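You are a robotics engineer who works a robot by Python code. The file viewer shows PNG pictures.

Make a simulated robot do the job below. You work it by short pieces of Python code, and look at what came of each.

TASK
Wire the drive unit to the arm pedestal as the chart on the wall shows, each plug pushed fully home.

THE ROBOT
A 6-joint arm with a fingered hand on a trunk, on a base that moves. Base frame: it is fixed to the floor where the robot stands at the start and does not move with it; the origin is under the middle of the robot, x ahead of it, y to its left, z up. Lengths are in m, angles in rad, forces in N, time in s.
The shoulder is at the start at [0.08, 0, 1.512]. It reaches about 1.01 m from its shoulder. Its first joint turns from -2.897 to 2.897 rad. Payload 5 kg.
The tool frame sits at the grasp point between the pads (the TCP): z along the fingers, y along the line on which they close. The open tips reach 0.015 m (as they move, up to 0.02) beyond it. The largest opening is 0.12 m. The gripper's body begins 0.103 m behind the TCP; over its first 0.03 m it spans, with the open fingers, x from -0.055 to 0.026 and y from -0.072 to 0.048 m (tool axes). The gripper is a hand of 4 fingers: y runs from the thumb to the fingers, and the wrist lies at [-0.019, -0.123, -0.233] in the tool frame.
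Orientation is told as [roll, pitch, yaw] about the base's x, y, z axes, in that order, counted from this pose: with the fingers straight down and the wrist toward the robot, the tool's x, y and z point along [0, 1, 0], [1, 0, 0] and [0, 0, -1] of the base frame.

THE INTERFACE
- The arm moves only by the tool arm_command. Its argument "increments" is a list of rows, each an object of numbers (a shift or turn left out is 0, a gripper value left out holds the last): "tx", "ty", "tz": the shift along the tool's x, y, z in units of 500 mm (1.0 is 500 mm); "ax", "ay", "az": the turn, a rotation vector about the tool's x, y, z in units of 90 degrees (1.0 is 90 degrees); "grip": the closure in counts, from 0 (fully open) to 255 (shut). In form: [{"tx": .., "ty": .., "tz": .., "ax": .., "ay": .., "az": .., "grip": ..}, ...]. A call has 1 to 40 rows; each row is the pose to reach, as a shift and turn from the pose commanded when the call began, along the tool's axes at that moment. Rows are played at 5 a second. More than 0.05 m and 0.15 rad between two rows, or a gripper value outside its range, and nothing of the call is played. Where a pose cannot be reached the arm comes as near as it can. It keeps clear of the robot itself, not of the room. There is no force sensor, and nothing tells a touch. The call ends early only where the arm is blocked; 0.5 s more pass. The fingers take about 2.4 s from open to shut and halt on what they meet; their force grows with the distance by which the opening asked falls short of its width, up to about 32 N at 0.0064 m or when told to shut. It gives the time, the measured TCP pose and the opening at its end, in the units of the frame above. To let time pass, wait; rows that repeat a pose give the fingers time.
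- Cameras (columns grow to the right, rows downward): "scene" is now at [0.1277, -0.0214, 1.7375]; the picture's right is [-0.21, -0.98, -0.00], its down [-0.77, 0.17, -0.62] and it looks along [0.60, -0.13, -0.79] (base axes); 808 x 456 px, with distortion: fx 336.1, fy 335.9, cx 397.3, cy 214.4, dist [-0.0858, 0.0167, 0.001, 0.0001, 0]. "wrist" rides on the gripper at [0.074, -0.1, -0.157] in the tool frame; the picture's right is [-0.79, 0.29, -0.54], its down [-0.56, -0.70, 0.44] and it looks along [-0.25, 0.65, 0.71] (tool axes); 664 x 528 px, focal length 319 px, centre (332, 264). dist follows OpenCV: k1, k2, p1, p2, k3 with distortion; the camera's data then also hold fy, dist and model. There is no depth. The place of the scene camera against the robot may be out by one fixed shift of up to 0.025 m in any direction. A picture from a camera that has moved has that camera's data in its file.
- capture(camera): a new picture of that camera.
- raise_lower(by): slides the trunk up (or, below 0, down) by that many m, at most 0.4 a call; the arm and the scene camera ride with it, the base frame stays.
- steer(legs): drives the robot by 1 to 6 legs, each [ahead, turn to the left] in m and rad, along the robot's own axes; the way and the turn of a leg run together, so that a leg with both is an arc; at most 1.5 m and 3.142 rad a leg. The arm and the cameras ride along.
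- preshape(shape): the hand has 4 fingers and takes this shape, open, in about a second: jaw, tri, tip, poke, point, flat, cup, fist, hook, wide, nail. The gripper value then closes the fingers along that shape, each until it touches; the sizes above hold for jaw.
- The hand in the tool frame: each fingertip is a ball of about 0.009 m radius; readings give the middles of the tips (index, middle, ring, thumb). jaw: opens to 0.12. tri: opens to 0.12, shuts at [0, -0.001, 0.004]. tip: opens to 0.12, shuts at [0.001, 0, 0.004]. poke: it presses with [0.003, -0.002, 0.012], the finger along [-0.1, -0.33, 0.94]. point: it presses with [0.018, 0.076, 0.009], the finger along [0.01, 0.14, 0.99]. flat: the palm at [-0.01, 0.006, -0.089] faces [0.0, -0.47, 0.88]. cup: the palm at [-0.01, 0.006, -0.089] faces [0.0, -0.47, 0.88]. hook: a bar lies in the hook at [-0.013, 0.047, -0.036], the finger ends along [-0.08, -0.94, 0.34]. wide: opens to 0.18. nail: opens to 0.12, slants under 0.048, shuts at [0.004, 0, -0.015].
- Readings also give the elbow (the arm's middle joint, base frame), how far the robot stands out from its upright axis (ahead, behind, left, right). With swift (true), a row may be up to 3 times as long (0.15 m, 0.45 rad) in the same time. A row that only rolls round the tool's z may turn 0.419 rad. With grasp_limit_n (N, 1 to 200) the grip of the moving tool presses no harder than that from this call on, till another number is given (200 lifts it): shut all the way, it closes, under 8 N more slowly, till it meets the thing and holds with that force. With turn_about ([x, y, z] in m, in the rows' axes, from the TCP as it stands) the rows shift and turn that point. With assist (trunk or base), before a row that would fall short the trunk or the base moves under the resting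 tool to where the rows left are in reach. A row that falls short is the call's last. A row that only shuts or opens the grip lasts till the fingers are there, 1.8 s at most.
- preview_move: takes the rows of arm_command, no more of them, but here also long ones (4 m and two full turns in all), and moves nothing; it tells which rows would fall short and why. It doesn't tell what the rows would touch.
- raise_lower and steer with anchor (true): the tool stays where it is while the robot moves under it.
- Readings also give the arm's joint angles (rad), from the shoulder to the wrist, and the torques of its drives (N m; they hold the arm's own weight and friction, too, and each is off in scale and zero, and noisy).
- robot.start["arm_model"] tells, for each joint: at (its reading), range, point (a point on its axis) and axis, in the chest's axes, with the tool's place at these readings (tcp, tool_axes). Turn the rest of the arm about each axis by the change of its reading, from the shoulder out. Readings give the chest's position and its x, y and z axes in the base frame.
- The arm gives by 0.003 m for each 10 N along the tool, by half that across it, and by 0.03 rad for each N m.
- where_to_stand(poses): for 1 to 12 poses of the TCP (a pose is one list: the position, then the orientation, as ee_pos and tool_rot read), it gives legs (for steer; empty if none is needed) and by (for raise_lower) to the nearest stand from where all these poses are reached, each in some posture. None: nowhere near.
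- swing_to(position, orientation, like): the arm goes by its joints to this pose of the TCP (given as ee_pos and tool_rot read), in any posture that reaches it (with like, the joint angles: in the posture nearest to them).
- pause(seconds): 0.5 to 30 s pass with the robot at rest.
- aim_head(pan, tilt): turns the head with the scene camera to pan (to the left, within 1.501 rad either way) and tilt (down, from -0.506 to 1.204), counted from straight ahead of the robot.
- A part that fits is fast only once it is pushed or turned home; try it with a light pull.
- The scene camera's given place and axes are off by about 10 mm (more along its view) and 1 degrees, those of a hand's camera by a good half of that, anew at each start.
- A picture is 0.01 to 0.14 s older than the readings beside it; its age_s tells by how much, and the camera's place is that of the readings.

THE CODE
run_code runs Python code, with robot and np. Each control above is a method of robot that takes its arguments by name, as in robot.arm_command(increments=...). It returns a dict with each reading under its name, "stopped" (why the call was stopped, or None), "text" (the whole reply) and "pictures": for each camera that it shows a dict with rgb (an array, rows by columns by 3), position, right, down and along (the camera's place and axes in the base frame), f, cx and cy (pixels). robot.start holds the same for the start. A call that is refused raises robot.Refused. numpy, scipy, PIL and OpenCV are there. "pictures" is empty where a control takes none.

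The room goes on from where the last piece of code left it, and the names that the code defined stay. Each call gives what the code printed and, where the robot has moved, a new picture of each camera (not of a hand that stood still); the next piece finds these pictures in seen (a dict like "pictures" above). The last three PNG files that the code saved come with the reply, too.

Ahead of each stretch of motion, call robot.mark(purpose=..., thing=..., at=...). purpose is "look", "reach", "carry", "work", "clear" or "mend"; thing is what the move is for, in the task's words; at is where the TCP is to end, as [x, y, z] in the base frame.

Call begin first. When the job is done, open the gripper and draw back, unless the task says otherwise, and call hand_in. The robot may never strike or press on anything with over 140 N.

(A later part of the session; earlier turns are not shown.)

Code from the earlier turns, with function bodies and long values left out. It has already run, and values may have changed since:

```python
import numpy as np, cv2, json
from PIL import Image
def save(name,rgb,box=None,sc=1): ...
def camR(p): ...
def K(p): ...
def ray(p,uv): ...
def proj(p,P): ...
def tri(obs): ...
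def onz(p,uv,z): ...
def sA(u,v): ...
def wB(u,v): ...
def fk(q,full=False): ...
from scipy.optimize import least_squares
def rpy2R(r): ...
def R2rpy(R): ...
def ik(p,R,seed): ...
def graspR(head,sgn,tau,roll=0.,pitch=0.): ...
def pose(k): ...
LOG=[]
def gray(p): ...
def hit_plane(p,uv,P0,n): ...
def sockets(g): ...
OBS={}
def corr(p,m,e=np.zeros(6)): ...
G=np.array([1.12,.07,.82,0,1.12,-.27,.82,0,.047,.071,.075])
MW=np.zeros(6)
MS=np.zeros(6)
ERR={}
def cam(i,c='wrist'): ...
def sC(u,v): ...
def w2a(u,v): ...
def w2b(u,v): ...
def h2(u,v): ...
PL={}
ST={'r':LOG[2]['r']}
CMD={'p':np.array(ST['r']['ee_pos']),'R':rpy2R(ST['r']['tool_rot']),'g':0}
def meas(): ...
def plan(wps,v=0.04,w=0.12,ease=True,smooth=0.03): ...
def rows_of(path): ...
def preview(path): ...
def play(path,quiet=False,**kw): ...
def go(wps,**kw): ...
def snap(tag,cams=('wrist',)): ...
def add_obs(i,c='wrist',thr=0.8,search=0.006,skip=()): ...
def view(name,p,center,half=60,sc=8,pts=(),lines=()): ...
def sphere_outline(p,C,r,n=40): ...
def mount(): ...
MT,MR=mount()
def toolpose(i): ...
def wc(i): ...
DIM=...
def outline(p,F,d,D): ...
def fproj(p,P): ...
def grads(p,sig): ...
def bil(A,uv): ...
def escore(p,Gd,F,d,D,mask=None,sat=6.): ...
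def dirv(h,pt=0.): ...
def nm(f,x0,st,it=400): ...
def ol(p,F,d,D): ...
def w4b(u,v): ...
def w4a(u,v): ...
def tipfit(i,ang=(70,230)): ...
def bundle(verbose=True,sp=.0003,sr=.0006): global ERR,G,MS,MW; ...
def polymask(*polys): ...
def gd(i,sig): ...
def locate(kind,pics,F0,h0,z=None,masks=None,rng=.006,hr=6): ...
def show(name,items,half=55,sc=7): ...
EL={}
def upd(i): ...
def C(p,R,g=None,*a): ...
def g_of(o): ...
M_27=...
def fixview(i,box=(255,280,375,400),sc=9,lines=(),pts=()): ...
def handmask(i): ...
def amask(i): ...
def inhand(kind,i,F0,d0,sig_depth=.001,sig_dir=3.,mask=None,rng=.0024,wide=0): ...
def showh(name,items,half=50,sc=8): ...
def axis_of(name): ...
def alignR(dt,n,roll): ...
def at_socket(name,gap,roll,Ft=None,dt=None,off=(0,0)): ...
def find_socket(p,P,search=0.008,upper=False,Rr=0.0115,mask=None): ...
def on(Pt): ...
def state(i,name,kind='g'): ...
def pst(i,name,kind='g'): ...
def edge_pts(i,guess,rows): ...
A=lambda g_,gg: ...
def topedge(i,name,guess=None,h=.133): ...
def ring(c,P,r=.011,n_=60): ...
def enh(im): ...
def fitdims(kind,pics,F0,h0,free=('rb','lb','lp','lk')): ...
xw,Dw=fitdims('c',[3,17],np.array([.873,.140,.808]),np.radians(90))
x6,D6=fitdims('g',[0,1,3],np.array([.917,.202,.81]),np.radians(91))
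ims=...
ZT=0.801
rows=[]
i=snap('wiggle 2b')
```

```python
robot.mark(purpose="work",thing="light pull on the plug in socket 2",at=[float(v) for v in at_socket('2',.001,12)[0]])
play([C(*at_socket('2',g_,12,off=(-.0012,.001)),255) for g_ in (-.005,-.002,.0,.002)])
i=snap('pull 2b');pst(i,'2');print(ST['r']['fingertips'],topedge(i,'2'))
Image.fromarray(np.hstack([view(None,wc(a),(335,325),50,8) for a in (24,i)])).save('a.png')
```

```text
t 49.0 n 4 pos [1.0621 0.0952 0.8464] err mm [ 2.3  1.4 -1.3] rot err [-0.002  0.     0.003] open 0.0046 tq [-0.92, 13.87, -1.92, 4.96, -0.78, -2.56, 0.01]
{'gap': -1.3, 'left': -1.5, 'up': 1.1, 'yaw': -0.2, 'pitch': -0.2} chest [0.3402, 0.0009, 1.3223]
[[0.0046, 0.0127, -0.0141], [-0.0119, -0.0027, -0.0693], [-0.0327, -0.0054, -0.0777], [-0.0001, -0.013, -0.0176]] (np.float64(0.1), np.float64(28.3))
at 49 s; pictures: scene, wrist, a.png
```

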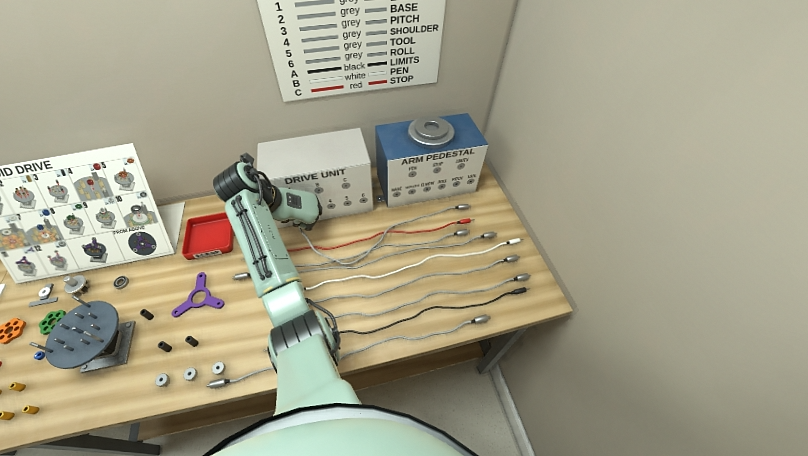

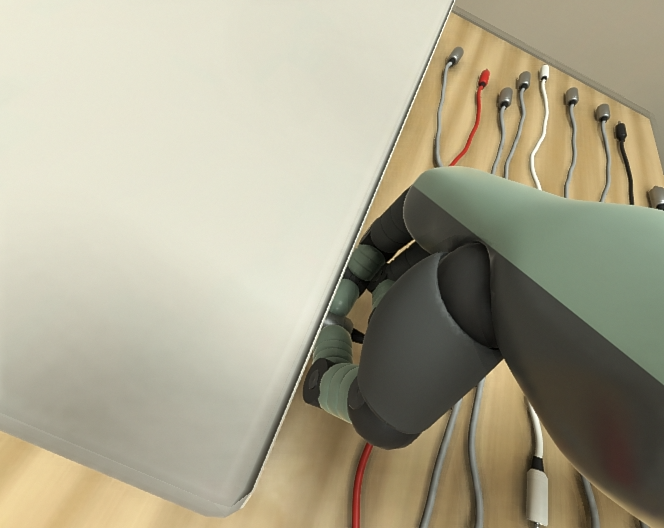

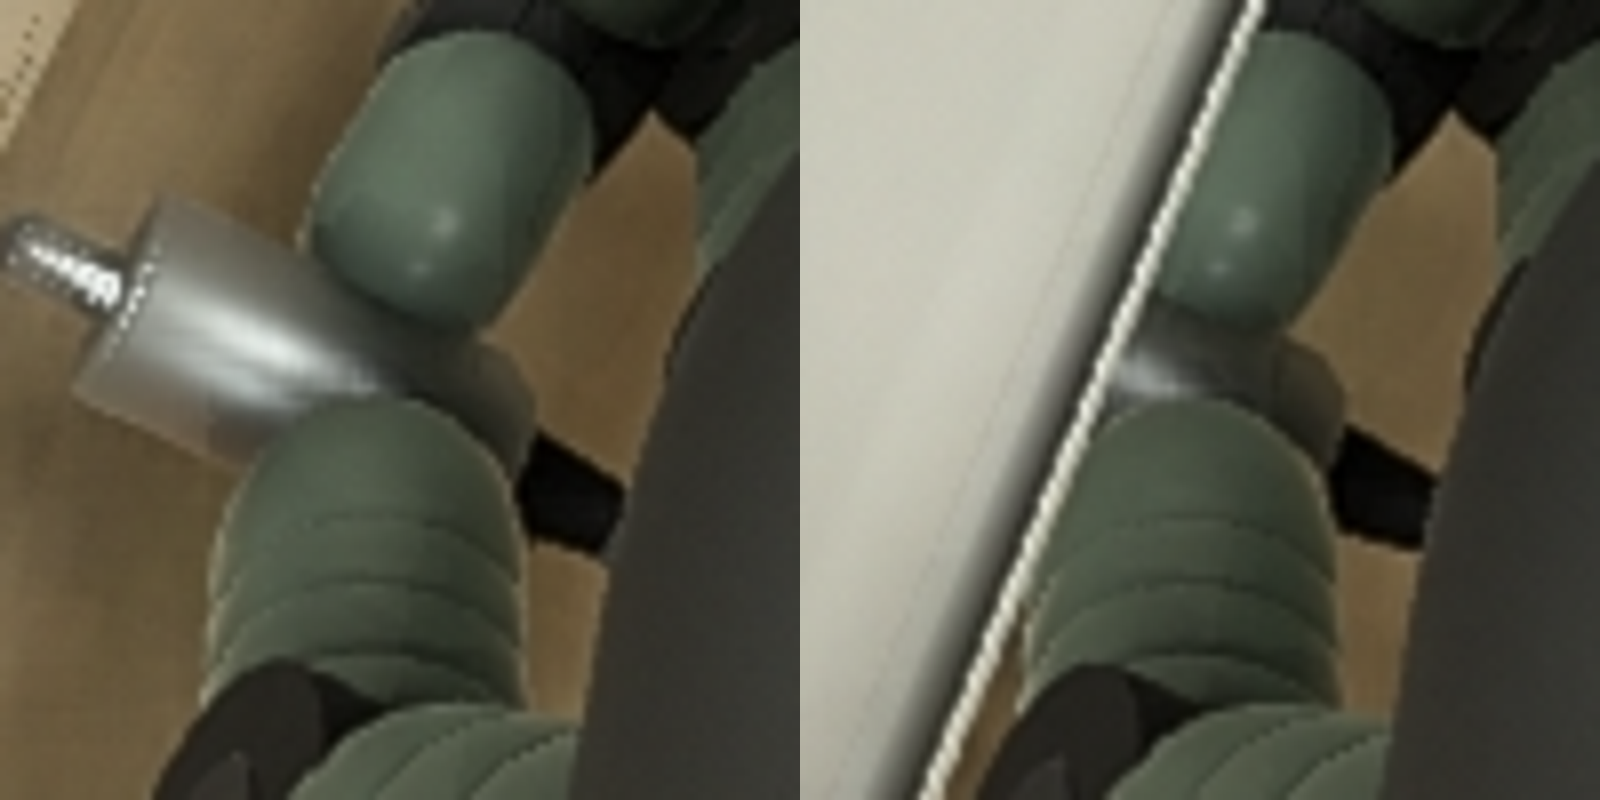

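```python
i=snap('hand look',('wrist','scene'));p,R=toolpose(i);c=corr(LOG[i]['scene'],MS)
ft=np.array(ST['r']['fingertips'])
Image.fromarray(view(None,c,(298,212),35,14,pts=proj(c,p+ft@R.T))).save('a.png')
for nm_,uv in {'PIP':(309,228),'DIP':(297,226),'tip':(297.5,222),'palm corner':(311,223.5)}.items():
    o,d=ray(c,uv);o=R.T@(o-p);d=R.T@d
    print(nm_,[(z,(o+d*(z-o[2])/d[2])[:2].round(3)) for z in (-.03,-.045,-.06,-.08)])
# reach map for taking right plugs with the pin along tool +x
def best_ik(p,R,ch,seeds):
    return min(((ik(np.array(p)-ch,R,sd)) for sd in seeds),key=lambda t:t[1])
seeds=[[.4,.6,0,1.,-.6,-1.7,2.5],[.4,.2,0,1.6,-.9,-1.8,2.3]]
for ch in ([.34,0,1.322],[.34,0,1.40]):
  for k in ['g2R','g3R','wR','g4R','g5R','kR','g6R']:
    o=[]
    for H in (-90,-75,-60,-45):
        R_=graspR(H,1,15);q,e=best_ik(PL[k]-R_@[.004,0,-.009],R_,np.array(ch),seeds);o.append((H,round(e,3),q[[3,5,6]].round(2).tolist()))
    print(ch[2],k,o)
```

```text
PIP [(-0.03, array([-0.039,  0.022])), (-0.045, array([-0.046,  0.02 ])), (-0.06, array([-0.052,  0.019])), (-0.08, array([-0.06 ,  0.018]))]
DIP [(-0.03, array([-0.032, -0.008])), (-0.045, array([-0.038, -0.009])), (-0.06, array([-0.044, -0.009])), (-0.08, array([-0.053, -0.01 ]))]
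tip [(-0.03, array([-0.02 , -0.006])), (-0.045, array([-0.027, -0.007])), (-0.06, array([-0.034, -0.007])), (-0.08, array([-0.042, -0.008]))]
palm corner [(-0.03, array([-0.027,  0.028])), (-0.045, array([-0.033,  0.026])), (-0.06, array([-0.04 ,  0.025])), (-0.08, array([-0.049,  0.024]))]
1.322 g2R [(-90, np.float64(0.008), [0.21, -1.8, 2.88]), (-75, np.float64(0.0), [0.68, -1.91, 2.54]), (-60, np.float64(0.0), [0.98, -1.88, 2.25]), (-45, np.float64(0.0), [1.19, -1.79, 1.98])]
1.322 g3R [(-90, np.float64(0.011), [0.21, -1.75, 2.78]), (-75, np.float64(0.0), [0.65, -1.84, 2.46]), (-60, np.float64(0.0), [0.96, -1.81, 2.16]), (-45, np.float64(0.0), [1.18, -1.71, 1.89])]
1.322 wR [(-90, np.float64(0.012), [0.21, -1.7, 2.7]), (-75, np.float64(0.0), [0.65, -1.78, 2.37]), (-60, np.float64(0.0), [0.96, -1.73, 2.07]), (-45, np.float64(0.0), [1.18, -1.63, 1.79])]
1.322 g4R [(-90, np.float64(0.0), [0.85, -2.0, 2.52]), (-75, np.float64(0.0), [1.09, -1.94, 2.24]), (-60, np.float64(0.0), [1.28, -1.84, 1.98]), (-45, np.float64(0.0), [1.44, -1.71, 1.73])]
1.322 g5R [(-90, np.float64(0.018), [1.07, -2.01, 2.41]), (-75, np.float64(0.0), [1.32, -1.98, 2.12]), (-60, np.float64(0.0), [1.48, -1.86, 1.88]), (-45, np.float64(0.0), [1.61, -1.72, 1.64])]
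1.322 kR [(-90, np.float64(0.039), [1.28, -2.01, 2.36]), (-75, np.float64(0.006), [1.49, -2.01, 2.08]), (-60, np.float64(0.0), [1.63, -1.9, 1.84]), (-45, np.float64(0.0), [1.76, -1.75, 1.61])]
1.322 g6R [(-90, np.float64(0.089), [1.74, -2.01, 2.41]), (-75, np.float64(0.053), [1.85, -2.01, 2.17]), (-60, np.float64(0.015), [1.95, -2.01, 1.94]), (-45, np.float64(0.0), [2.04, -1.91, 1.72])]
1.4 g2R [(-90, np.float64(0.033), [0.21, -1.66, 2.91]), (-75, np.float64(0.011), [0.21, -1.59, 2.73]), (-60, np.float64(0.0), [0.63, -1.66, 2.42]), (-45, np.float64(0.0), [0.94, -1.61, 2.13])]
1.4 g3R [(-90, np.float64(0.037), [0.21, -1.61, 2.82]), (-75, np.float64(0.014), [0.21, -1.53, 2.65]), (-60, np.float64(0.0), [0.61, -1.58, 2.34]), (-45, np.float64(0.0), [0.92, -1.53, 2.04])]
1.4 wR [(-90, np.float64(0.038), [0.21, -1.56, 2.74]), (-75, np.float64(0.013), [0.21, -1.47, 2.56]), (-60, np.float64(0.0), [0.62, -1.51, 2.25]), (-45, np.float64(0.0), [0.92, -1.45, 1.95])]
1.4 g4R [(-90, np.float64(0.0), [0.33, -1.67, 2.73]), (-75, np.float64(0.0), [0.8, -1.74, 2.4]), (-60, np.float64(0.0), [1.05, -1.66, 2.13]), (-45, np.float64(0.0), [1.23, -1.54, 1.87])]
1.4 g5R [(-90, np.float64(0.0), [0.86, -1.87, 2.54]), (-75, np.float64(0.0), [1.09, -1.8, 2.28]), (-60, np.float64(0.0), [1.27, -1.69, 2.02]), (-45, np.float64(0.0), [1.42, -1.55, 1.78])]
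1.4 kR [(-90, np.float64(0.0), [1.11, -1.95, 2.48]), (-75, np.float64(0.0), [1.29, -1.86, 2.23]), (-60, np.float64(0.0), [1.44, -1.73, 1.99]), (-45, np.float64(0.0), [1.56, -1.58, 1.75])]
1.4 g6R [(-90, np.float64(0.04), [1.51, -2.01, 2.55]), (-75, np.float64(0.009), [1.64, -2.01, 2.31]), (-60, np.float64(0.0), [1.75, -1.9, 2.09]), (-45, np.float64(0.0), [1.85, -1.73, 1.88])]
at 49 s; pictures: a.png
```

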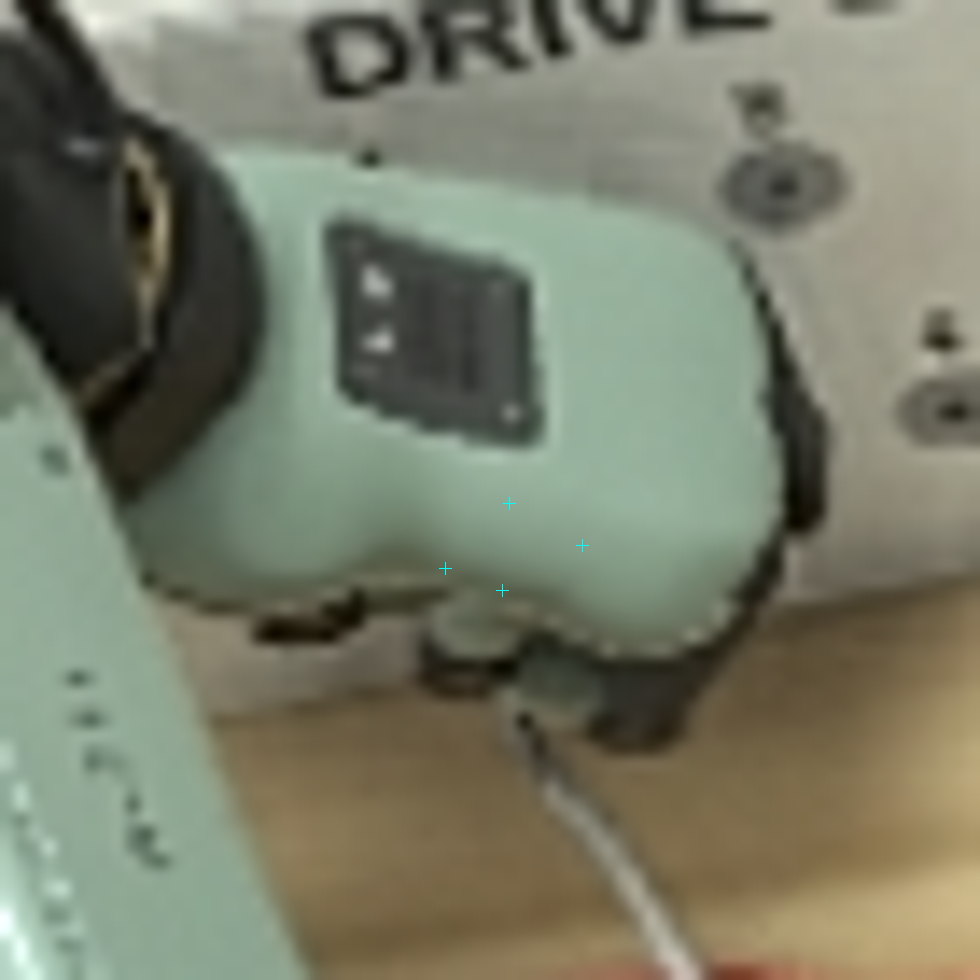

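```python
for nm_,uv in {'idx outer':(263+828/14-.5,177+450/14-.5),'idx outer2':(263+824/14-.5,177+515/14-.5),'palm outer':(263+782/14-.5,177+490/14-.5),'thumb IP':(263+305/14-.5,177+640/14-.5)}.items():
    o,d=ray(c,uv);o=R.T@(o-p);d=R.T@d
    print(nm_,d,[(z,(o+d*(z-o[2])/d[2])[:2].round(4)) for z in (-.02,-.035,-.05,-.08,-.1)])
cw=wc(13);p13,R13=toolpose(13)
for nm_,uv in {'tip':(345,291),'DIP':(355,271),'mid':(370,252),'PIP':(380,236),'thumb tip':(325,352),'thumbIP':(315,398)}.items():
    o,d=ray(cw,uv);o=R13.T@(o-p13);d=R13.T@d
    print(nm_,[(x,(o+d*(x-o[0])/d[0])[1:].round(4)) for x in (.002,.004,.006,.008)])
Image.fromarray(view(None,cw,(375,260),60,9)).save('a.png')
c17=corr(LOG[17]['scene'],MS)
Image.fromarray(view(None,c17,(250,178),25,16)).save('b.png')
p17,R17=toolpose(17);print(proj(c17,wc(17)['position']),np.linalg.norm(wc(17)['position']-c17['position']),(wc(17)['position']-c17['position'])@c17['along'])
```

```text
idx outer [0.4339 0.1042 0.8949] [(-0.02, array([0.0196, 0.0602])), (-0.035, array([0.0123, 0.0584])), (-0.05, array([0.005 , 0.0567])), (-0.08, array([-0.0095,  0.0532])), (-0.1, array([-0.0192,  0.0508]))]
idx outer2 [0.4218 0.1027 0.9008] [(-0.02, array([0.0057, 0.0581])), (-0.035, array([-0.0013,  0.0564])), (-0.05, array([-0.0083,  0.0547])), (-0.08, array([-0.0224,  0.0513])), (-0.1, array([-0.0318,  0.049 ]))]
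palm outer [0.4273 0.0945 0.8992] [(-0.02, array([0.0115, 0.0506])), (-0.035, array([0.0044, 0.0491])), (-0.05, array([-0.0028,  0.0475])), (-0.08, array([-0.017 ,  0.0443])), (-0.1, array([-0.0265,  0.0422]))]
thumb IP [ 0.406  -0.0024  0.9139] [(-0.02, array([-0.0143, -0.0393])), (-0.035, array([-0.021 , -0.0393])), (-0.05, array([-0.0277, -0.0392])), (-0.08, array([-0.041 , -0.0392])), (-0.1, array([-0.0499, -0.0391]))]
tip [(0.002, array([ 0.0258, -0.0121])), (0.004, array([ 0.0221, -0.0164])), (0.006, array([ 0.0184, -0.0208])), (0.008, array([ 0.0147, -0.0252]))]
DIP [(0.002, array([ 0.0411, -0.0165])), (0.004, array([ 0.0369, -0.0207])), (0.006, array([ 0.0328, -0.0249])), (0.008, array([ 0.0286, -0.0292]))]
mid [(0.002, array([ 0.0512, -0.0287])), (0.004, array([ 0.0467, -0.0325])), (0.006, array([ 0.0423, -0.0364])), (0.008, array([ 0.0378, -0.0403]))]
PIP [(0.002, array([ 0.0622, -0.0354])), (0.004, array([ 0.0574, -0.039 ])), (0.006, array([ 0.0526, -0.0427])), (0.008, array([ 0.0479, -0.0464]))]
thumb tip [(0.002, array([-0.0189, -0.0138])), (0.004, array([-0.0213, -0.0181])), (0.006, array([-0.0237, -0.0224])), (0.008, array([-0.026 , -0.0267]))]
thumbIP [(0.002, array([-0.0454, -0.0201])), (0.004, array([-0.047 , -0.0242])), (0.006, array([-0.0486, -0.0284])), (0.008, array([-0.0502, -0.0325]))]
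[[255.1469 179.1607]] 0.8098257368125373 0.7403843894493835
at 49 s; pictures: a.png, b.png
```

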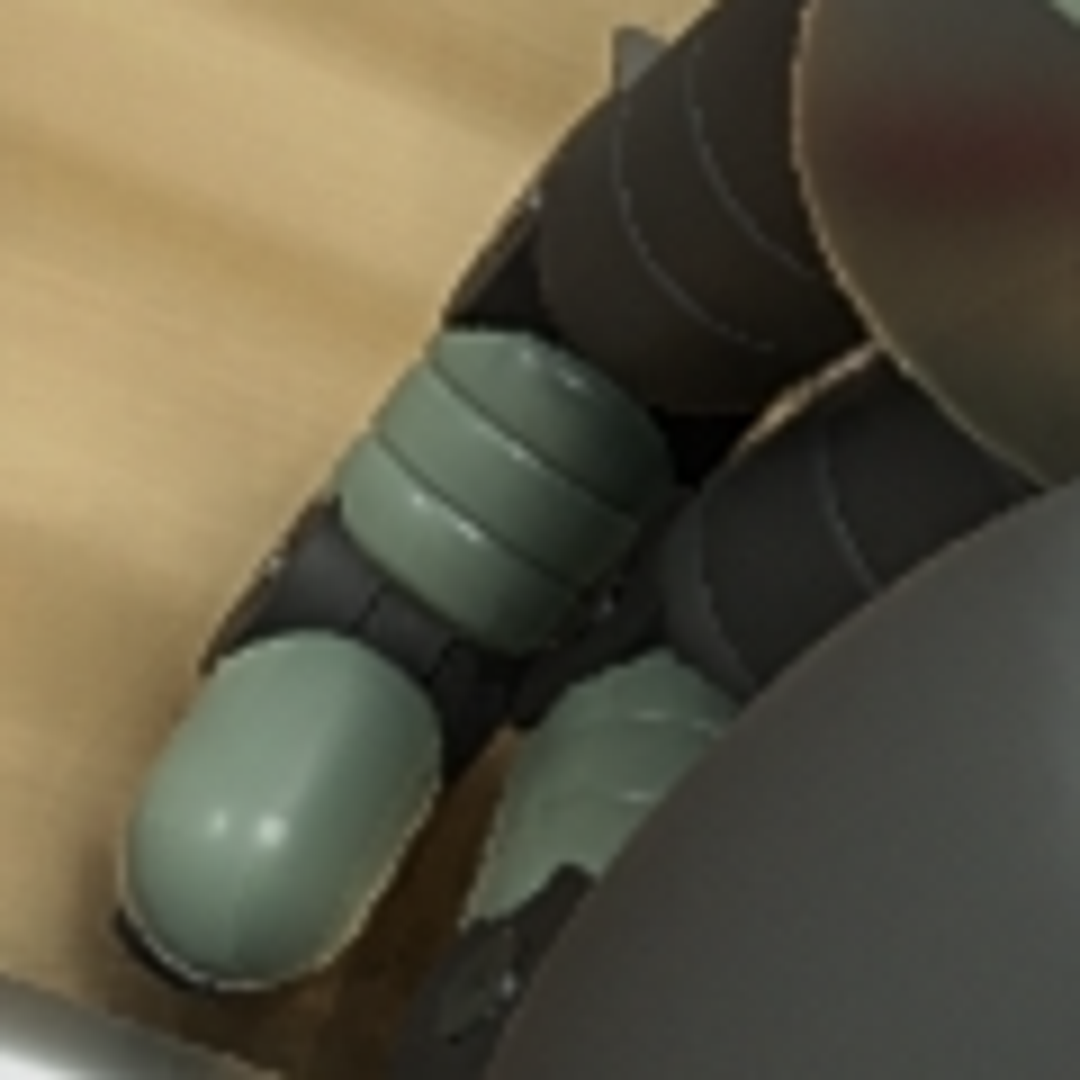

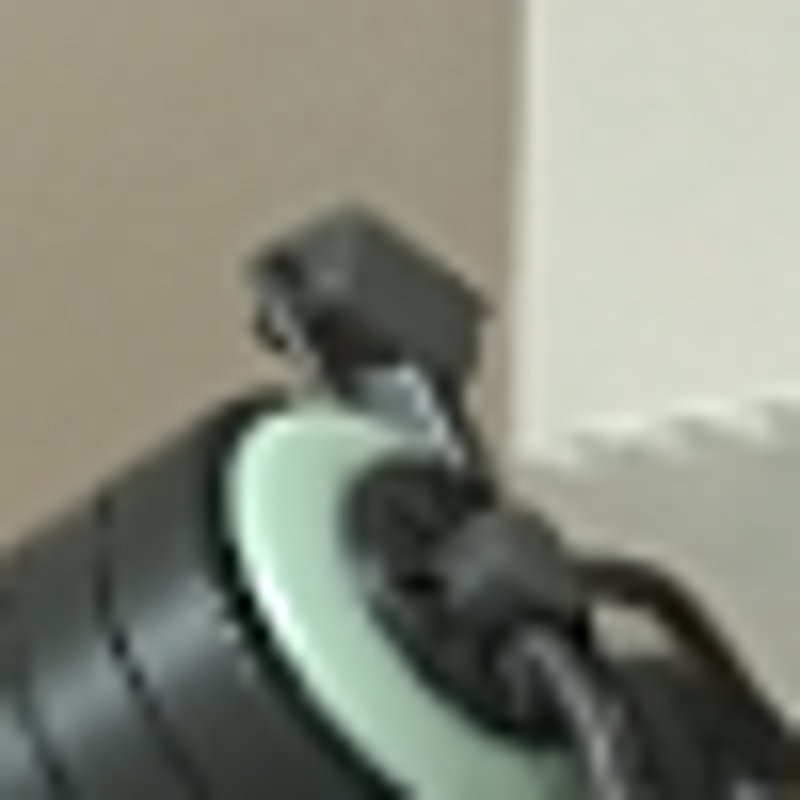

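```python
p0,R0_=C(*at_socket('2',-.001,12,off=(-.0012,.001)))[:2]
robot.mark(purpose="clear",thing="plug in socket 2",at=[1.0,0.06,0.905])
play([(p0,R0_,255),(p0,R0_,206),(p0+[-.002,-.001,.008],R0_,206),(p0+[-.008,-.004,.022],R0_,204),(p0+[-.022,-.012,.04],R0_,200),(p0+[-.042,-.024,.052],R0_,196),(p0+[-.056,-.033,.057],R0_,194),(p0+[-.06,-.035,.058],R0_,194)])
i=snap('left 2',('wrist','scene'));print(add_obs(i))
S=sockets(G)['2'];n=axis_of('2')
def localcam(i):
    """camera of picture i, shifted so that the sockets in it fit"""
    o=OBS.get((i,'wrist'),{});S_=sockets(G)
    if len(o)<2: return wc(i),np.zeros(6)
    nm_=list(o);P=np.array([S_[k] for k in nm_]);U=np.array([o[k] for k in nm_])
    r=least_squares(lambda e:np.r_[((fproj(corr(LOG[i]['wrist'],MW,e),P)-U)/.25).ravel(),e[:3]/.001,e[3:]/.0012],np.zeros(6),x_scale=.001,loss='soft_l1')
    ERR[(i,'wrist')]=r.x;return corr(LOG[i]['wrist'],MW,r.x),r.x
c,e=localcam(i);print(e*1e3)
Image.fromarray(view(None,c,fproj(c,(S-.015*n)[None])[0],50,9,lines=[ol(c,S-.0008*n,n,DIM['g'])])).save('a.png')
print(add_obs(i,'scene',.9,skip=('2',)))
c2=cam(i,'scene')
for nm_,uv in {'g1R':(461,207.5),'rR':(465,221)}.items(): print(nm_,onz(c2,uv,ZT+.008))
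```

```text
t 51.9 n 8 pos [1.0035 0.0592 0.9032] err mm [ 0.7  0.4 -2.5] rot err [-0.001 -0.005  0.005] open 0.0279 tq [0.39, 13.77, -1.64, 4.12, -1.1, 0.47, 0.25]
{'1': 0.92, '2': 0.8, '3': 0.9, '4': 0.9, '5': 0.88, '6': 0.87, 'A': 0.95, 'B': 0.93, 'C': 0.92, 'BASE': 0.87, 'SHOULDER': 0.85, 'ELBOW': 0.83, 'PEN': 0.89}
[ 0.2831  0.7115 -0.1451  0.9488  1.0903  0.0678]
{'5': 0.98, '6': 0.98, 'C': 0.98, 'BASE': 0.97, 'SHOULDER': 0.97, 'ELBOW': 0.96, 'ROLL': 0.97, 'PITCH': 0.96, 'TOOL': 0.97, 'PEN': 0.98, 'STOP': 0.98, 'LIMITS': 0.98}
g1R [ 1.0356 -0.3635  0.809 ]
rR [ 0.9856 -0.3575  0.809 ]
at 52 s; pictures: scene, wrist, a.png
```

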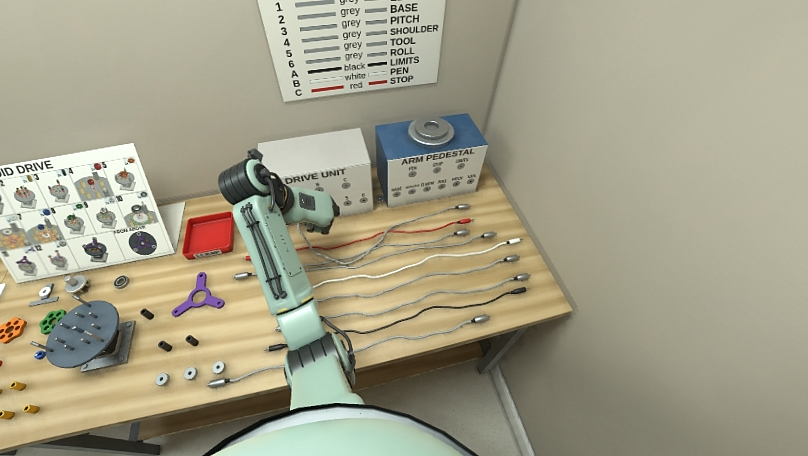

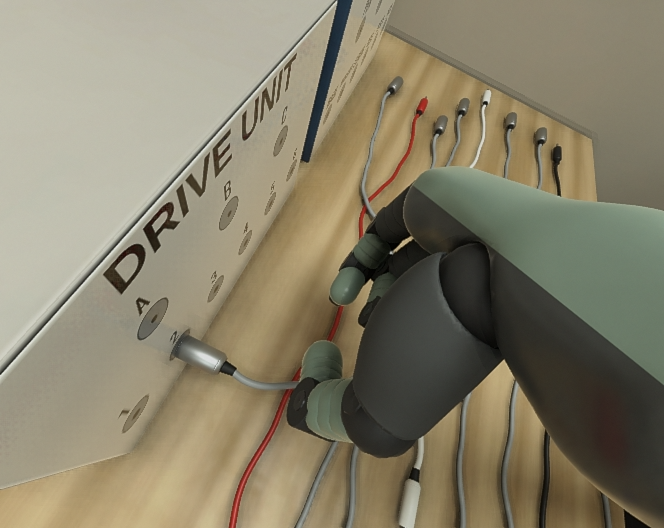

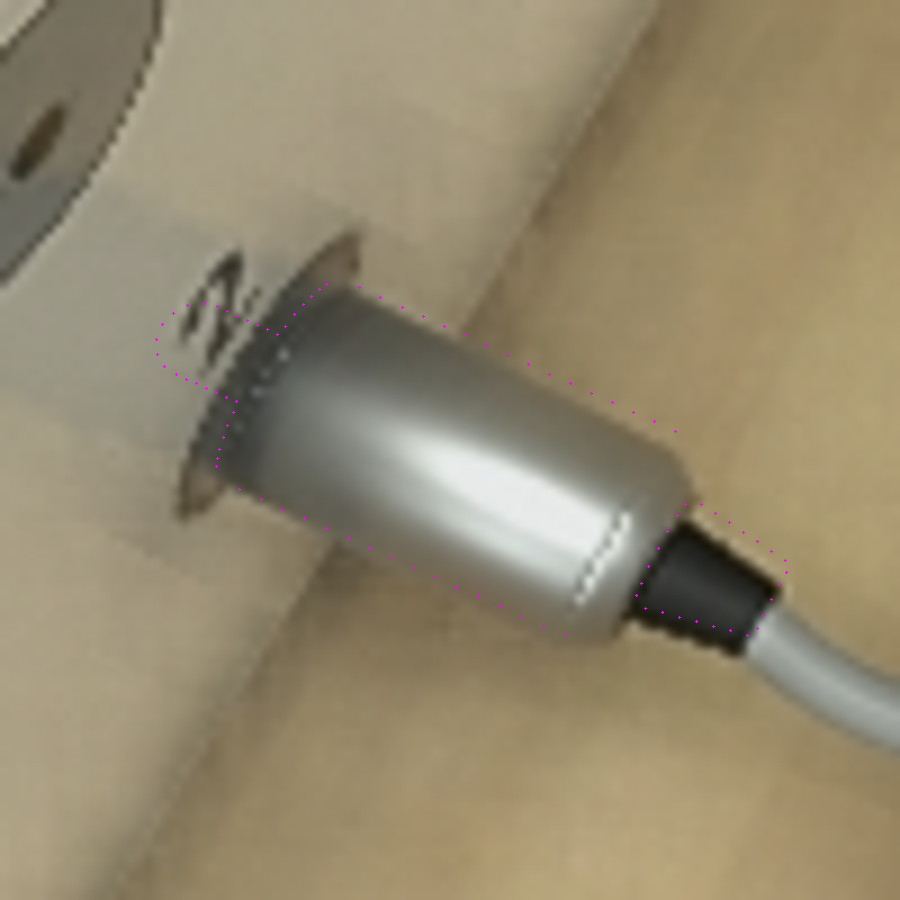

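```python
save('a.png',LOG[i]['wrist']['rgb'],(340,70,480,230),7)
save('b.png',LOG[i]['scene']['rgb'],(280,190,440,290),8)
```

```text
at 52 s; pictures: a.png, b.png
```

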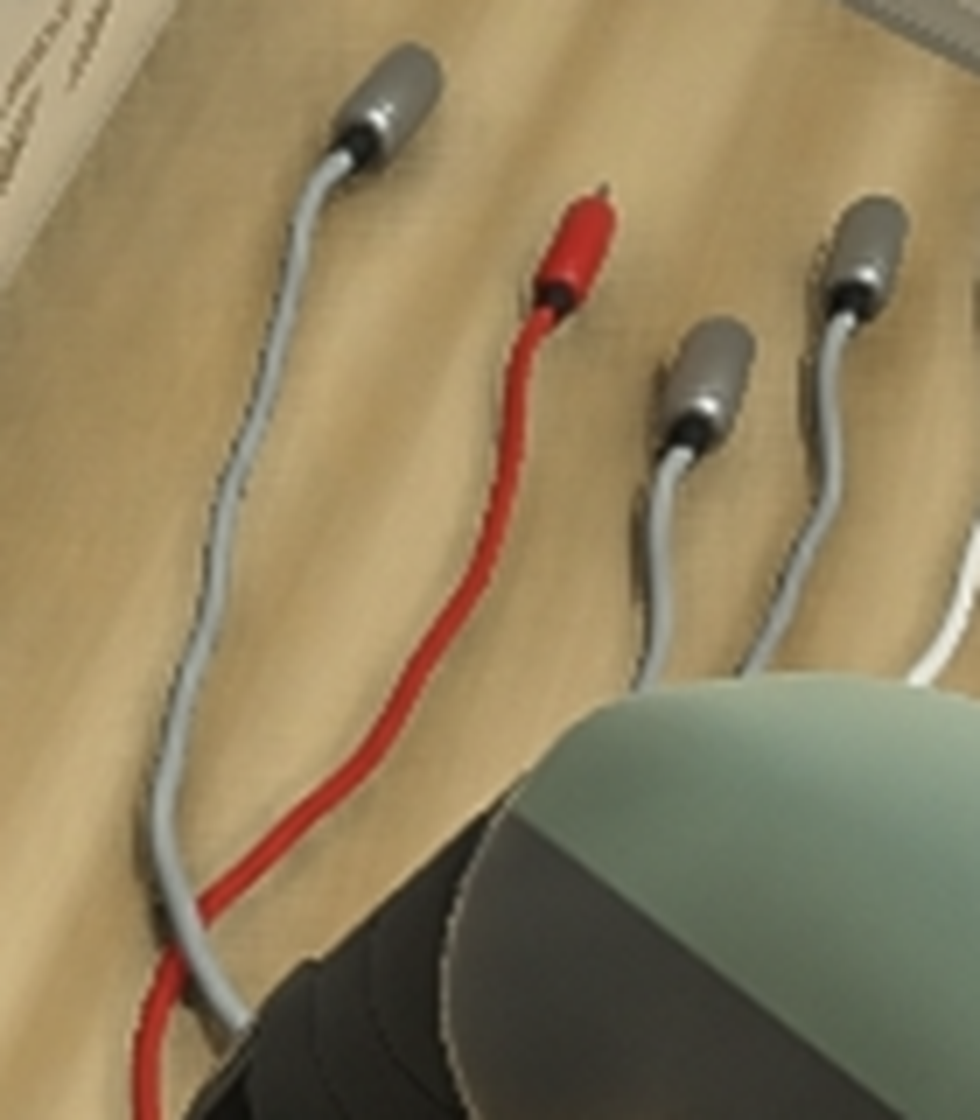

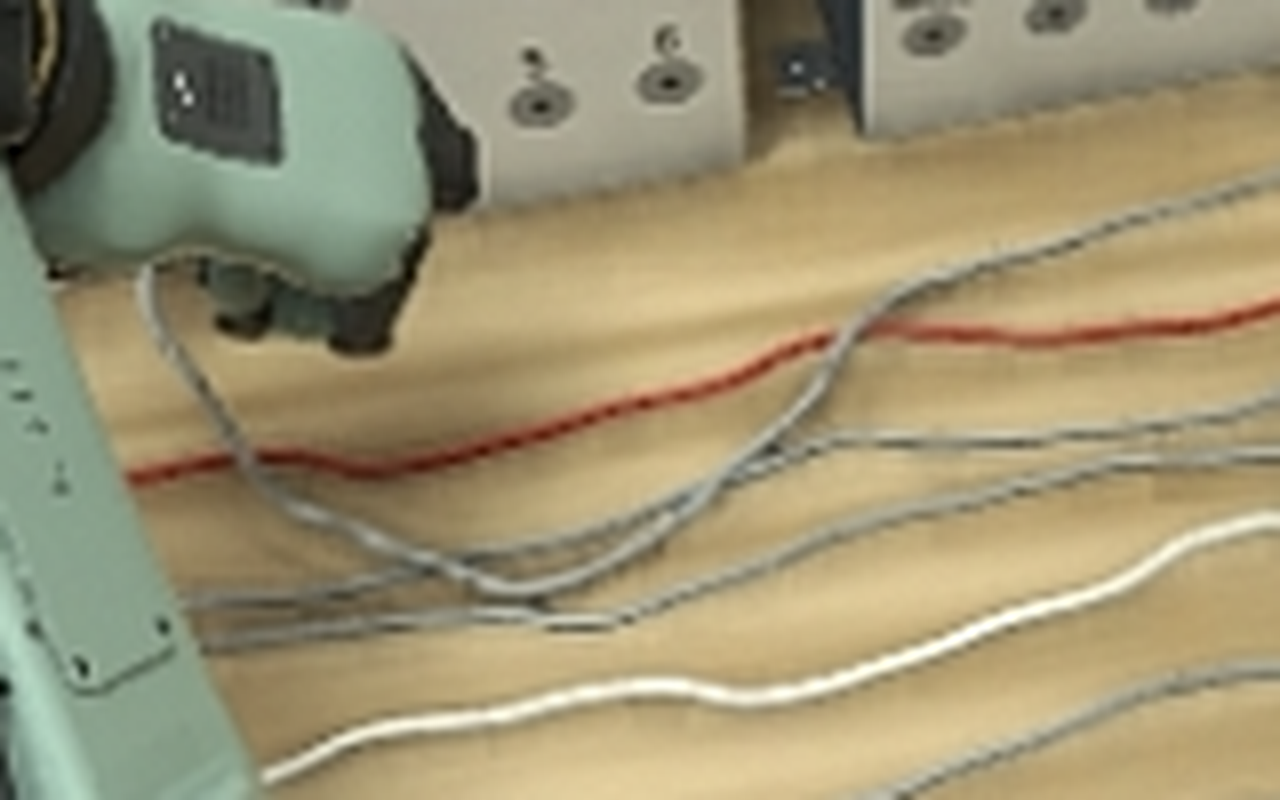

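```python
upd(i)
Fg=np.array([1.0382,-.3835,ZT+.008]);dg=dirv(np.radians(-89.5))
Rg=graspR(-89.5,-1,8,4);PC=np.array([.0008,-.001,.0043])
cen=Fg-.017*dg;cen[2]=ZT+.0115;pg=cen-Rg@PC
robot.mark(purpose="reach",thing="right plug of the first grey lead",at=[float(v) for v in pg])
r=robot.preshape(shape="tip");CMD['g']=0
pre=pg+[-.012,-.008,.045]
path=plan([C(np.array([.965,-.12,.905]),graspR(-135,-1,0,0),120),C(pre+[-.012,.015,.012],Rg,190),C(pre,Rg,196,.008)]);preview(path);play(path)
i=snap('pre g1R');upd(i);print(toolpose(i)[0]-pre,ST['r']['fingertips'],add_obs(i))
c,e=localcam(i);print(e*1e3)
Fa,ha,s_=locate('g',[i],Fg,np.radians(-89.5),ZT+.008,[M_27],rng=.0024,hr=0);print(Fa,np.degrees(ha),s_)
show('a.png',[(i,'g',Fa,dirv(ha))],70,8)
```

```text
17 rows; every row is in reach
fingertips at the last pose, as now bent (base frame): [[1.096, -0.374, 0.864], [1.021, -0.378, 0.921], [1.016, -0.397, 0.933], [0.959, -0.373, 0.857]]
t 56.9 n 17 pos [ 1.0284 -0.3719  0.8637] err mm [-0.1  3.  -1.2] rot err [0.006 0.004 0.001] open 0.0275 tq [0.2, 16.88, -1.88, 5.4, 0.68, 1.65, 0.23]
[0.0027 0.0029 0.0018] [[0.0016, 0.0231, 0.0045], [-0.0108, -0.0042, -0.0542], [-0.0333, -0.0073, -0.0653], [0.0005, -0.0235, 0.0028]] {'BASE': 0.96, 'SHOULDER': 0.96, 'ELBOW': 0.97, 'ROLL': 0.96, 'PITCH': 0.91, 'STOP': 0.96}
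[ 0.2416  0.4624 -0.3604 -0.0806 -0.0215  0.5567]
[ 1.0376 -0.3848  0.809 ] -95.87333863136685 39.26365661299277
at 57 s; pictures: scene, wrist, a.png
```

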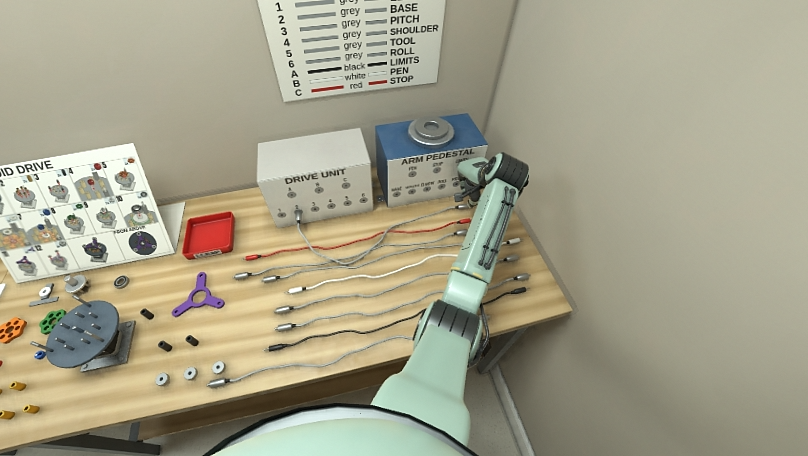

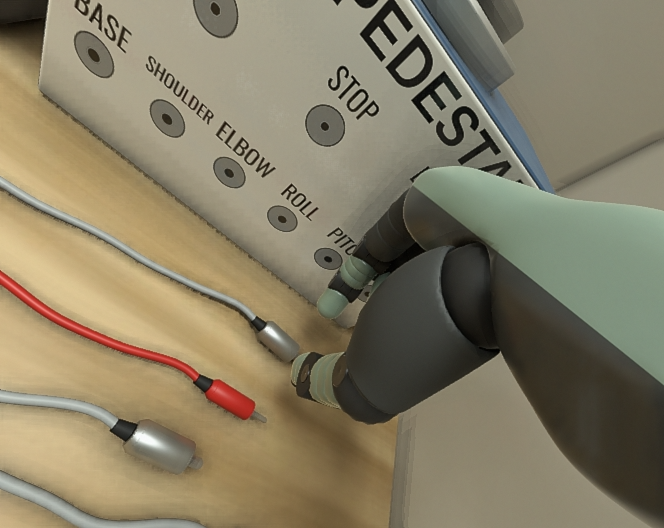

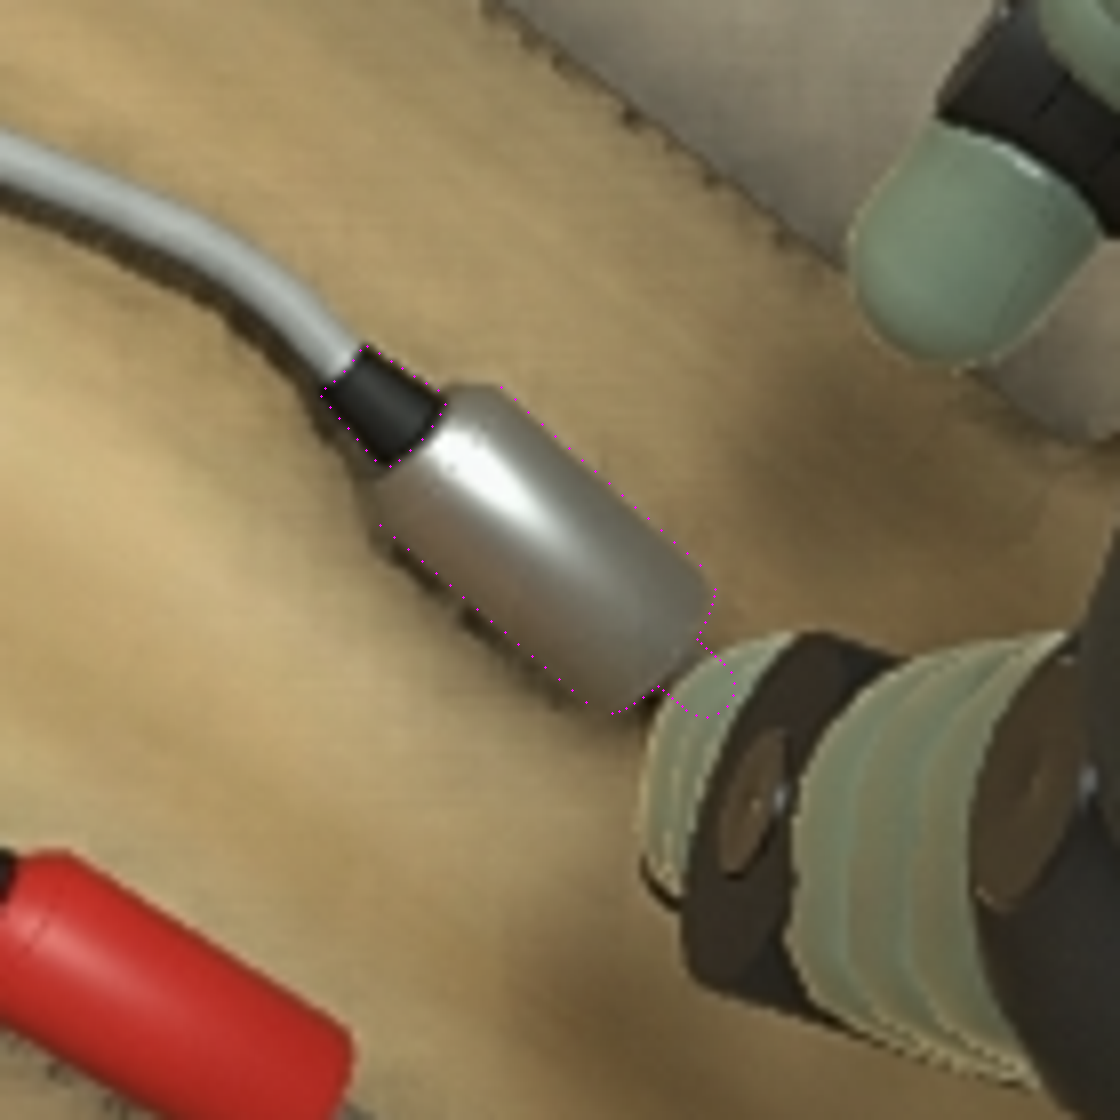

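```python
def rawcam(i):
    """reported wrist camera pose, refined by the sockets in the picture or else averaged with the TCP reading"""
    w=LOG[i]['wrist']
    if (i,'wrist') in ERR and len(OBS.get((i,'wrist'),{}))>=2: return corr(w,np.zeros(6),ERR[(i,'wrist')])
    p,R=np.array(LOG[i]['r']['ee_pos']),rpy2R(LOG[i]['r']['tool_rot'])
    Rt=camR(w)@MR.T;pt=w['position']-Rt@MT;q=dict(w);q['position']=w['position']+0.45*(p-pt);return q
def toolpose(i):
    w=rawcam(i);R=camR(w)@MR.T;return w['position']-R@MT,R
def wc(i): return corr(rawcam(i),MW)
upd(i);print(EL['p'])
Fa,ha,s_=locate('g',[i],Fg,np.radians(-93),ZT+.008,[M_27],rng=.0012,hr=0);print(Fa,np.degrees(ha))
Rg=graspR(-93,-1,8,4);dg=dirv(np.radians(-93))
cen=Fa-.017*dg;cen[2]=ZT+.0115;cen[0]-=.0008;pg=cen-Rg@PC
play([C(pg+[dx,0,dz],Rg,g) for dx,dz,g in ((-.006,.034,200),(-.002,.022,203),(0,.012,203),(0,.005,203),(0,.001,203),(0,0,203))])
i=snap('at g1R');print(toolpose(i)[0]-pg)
play([(CMD['p'],CMD['R'],255)],grasp_limit_n=3)
j=snap('pinch g1R');print(toolpose(j)[0]-pg,ST['r']['fingertips'])
Image.fromarray(np.hstack([view(None,wc(a),(315,330),55,7) for a in (i,j)])).save('a.png')
```

```text
[ 0.0004  0.0028 -0.001 ]
[ 1.0372 -0.3852  0.809 ] -95.9520861584172
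t 58.3 n 6 pos [ 1.0377 -0.3696  0.8165] err mm [ 0.2  1.7 -1.4] rot err [0.002 0.003 0.004] open 0.0248 tq [0.06, 15.74, -1.56, 5.55, 0.49, 1.67, 0.23]
[-0.0011 -0.0002 -0.0007]
t 59.7 n 1 pos [ 1.0381 -0.37    0.8163] err mm [ 0.6  1.3 -1.6] rot err [0.001 0.001 0.005] open 0.0083 tq [0.59, 14.8, -1.76, 5.04, 0.65, 0.94, 0.33]
[-0.0008 -0.0006 -0.0008] [[0.0017, 0.0124, 0.0047], [-0.0103, -0.0036, -0.0613], [-0.033, -0.0077, -0.0702], [0.0002, -0.0156, 0.0041]]
at 60 s; pictures: scene, wrist, a.png
```

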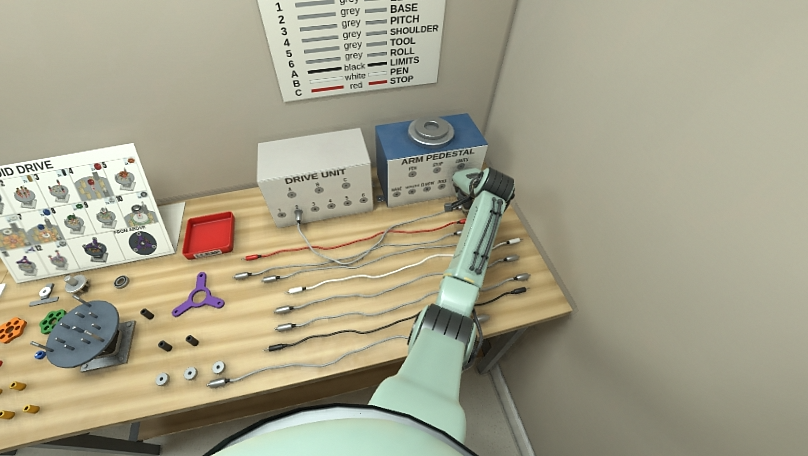

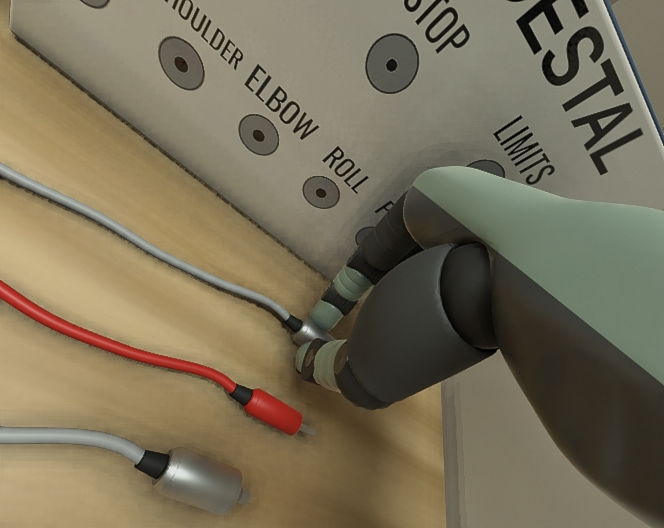

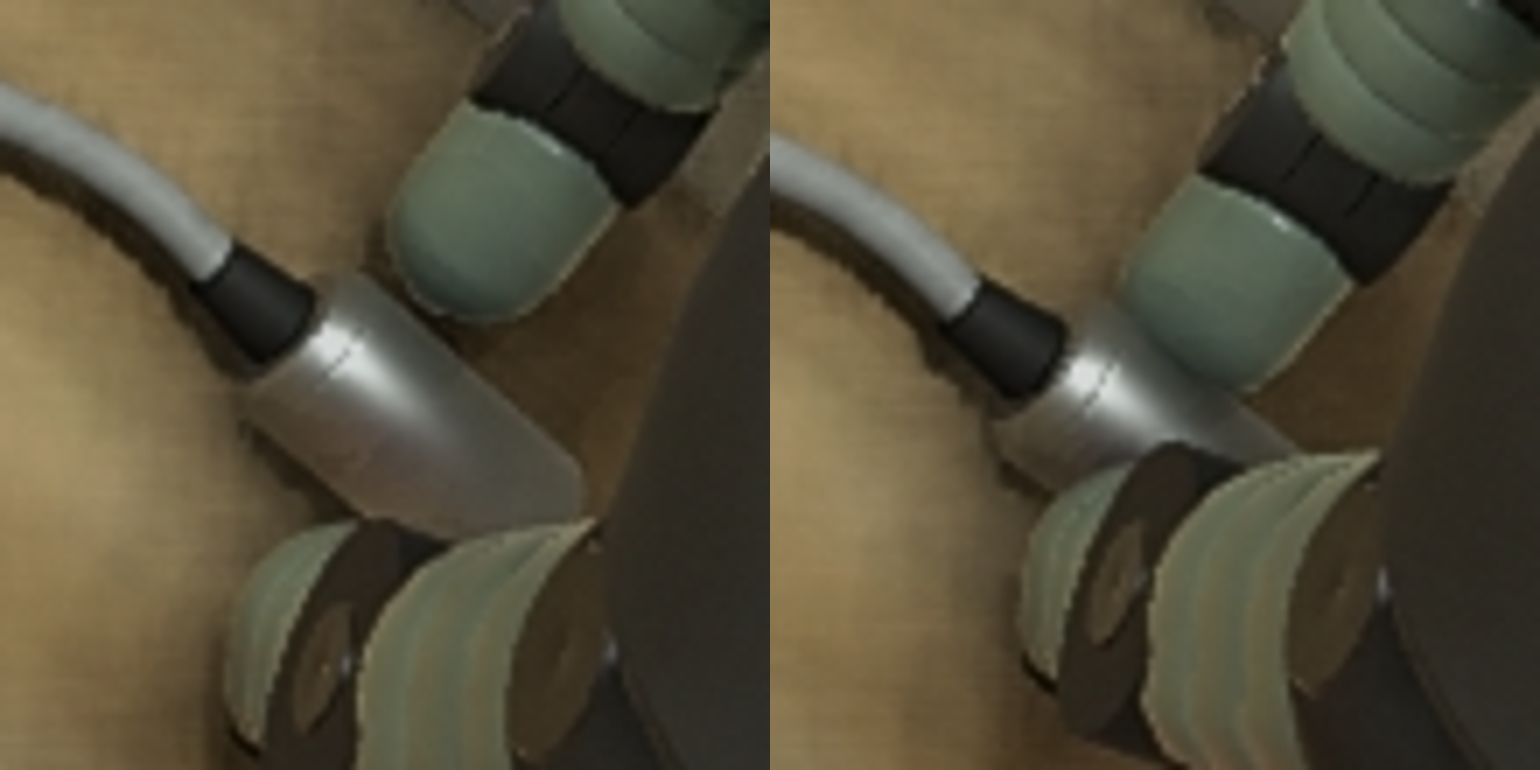

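```python
z0=cen[2]
def tp(x,y,H,roll): 
    R=graspR(H,-1,8,roll);return C(np.array([x,y,z0])-R@PC,R,255)
robot.mark(purpose="carry",thing="right plug of the first grey lead: turn it to face the pedestal",at=[1.024,-.255,.816])
path=plan([tp(1.031,-.335,-88,3),tp(1.022,-.295,-62,2),tp(1.021,-.265,-25,2),tp(1.024,-.255,6,2)],v=.02,w=.13);preview(path);play(path)
i=snap('turned g1R',('wrist','scene'));print(toolpose(i)[0],ST['r']['fingertips'])
save('a.png',LOG[i]['scene']['rgb'],(340,130,540,290),6)
```

```text
15 rows; would fall short: row 14, 15 (row 14: the arm is stretched; short by 0.002 m and 0.105 rad; the last pose is in reach with the trunk moved by -0.05 m; with assist the robot looks for a place from which the rows are in reach)
fingertips at the last pose, as now bent (base frame): [[1.02, -0.244, 0.812], [1.027, -0.261, 0.879], [1.047, -0.263, 0.891], [1.026, -0.271, 0.812]]
t 63.2 n 15 pos [ 1.0216 -0.258   0.8157] err mm [-2.1 -1.1 -2.2] rot err [-0.003 -0.004 -0.161] open 0.0077 tq [0.62, 18.82, -1.71, 2.45, 0.78, -1.32, 0.34]
[ 1.0212 -0.2568  0.8169] [[0.0035, 0.0124, 0.0048], [-0.011, -0.0035, -0.0613], [-0.0328, -0.007, -0.0724], [0.0002, -0.0156, 0.0041]]
at 63 s; pictures: scene, wrist, a.png
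```

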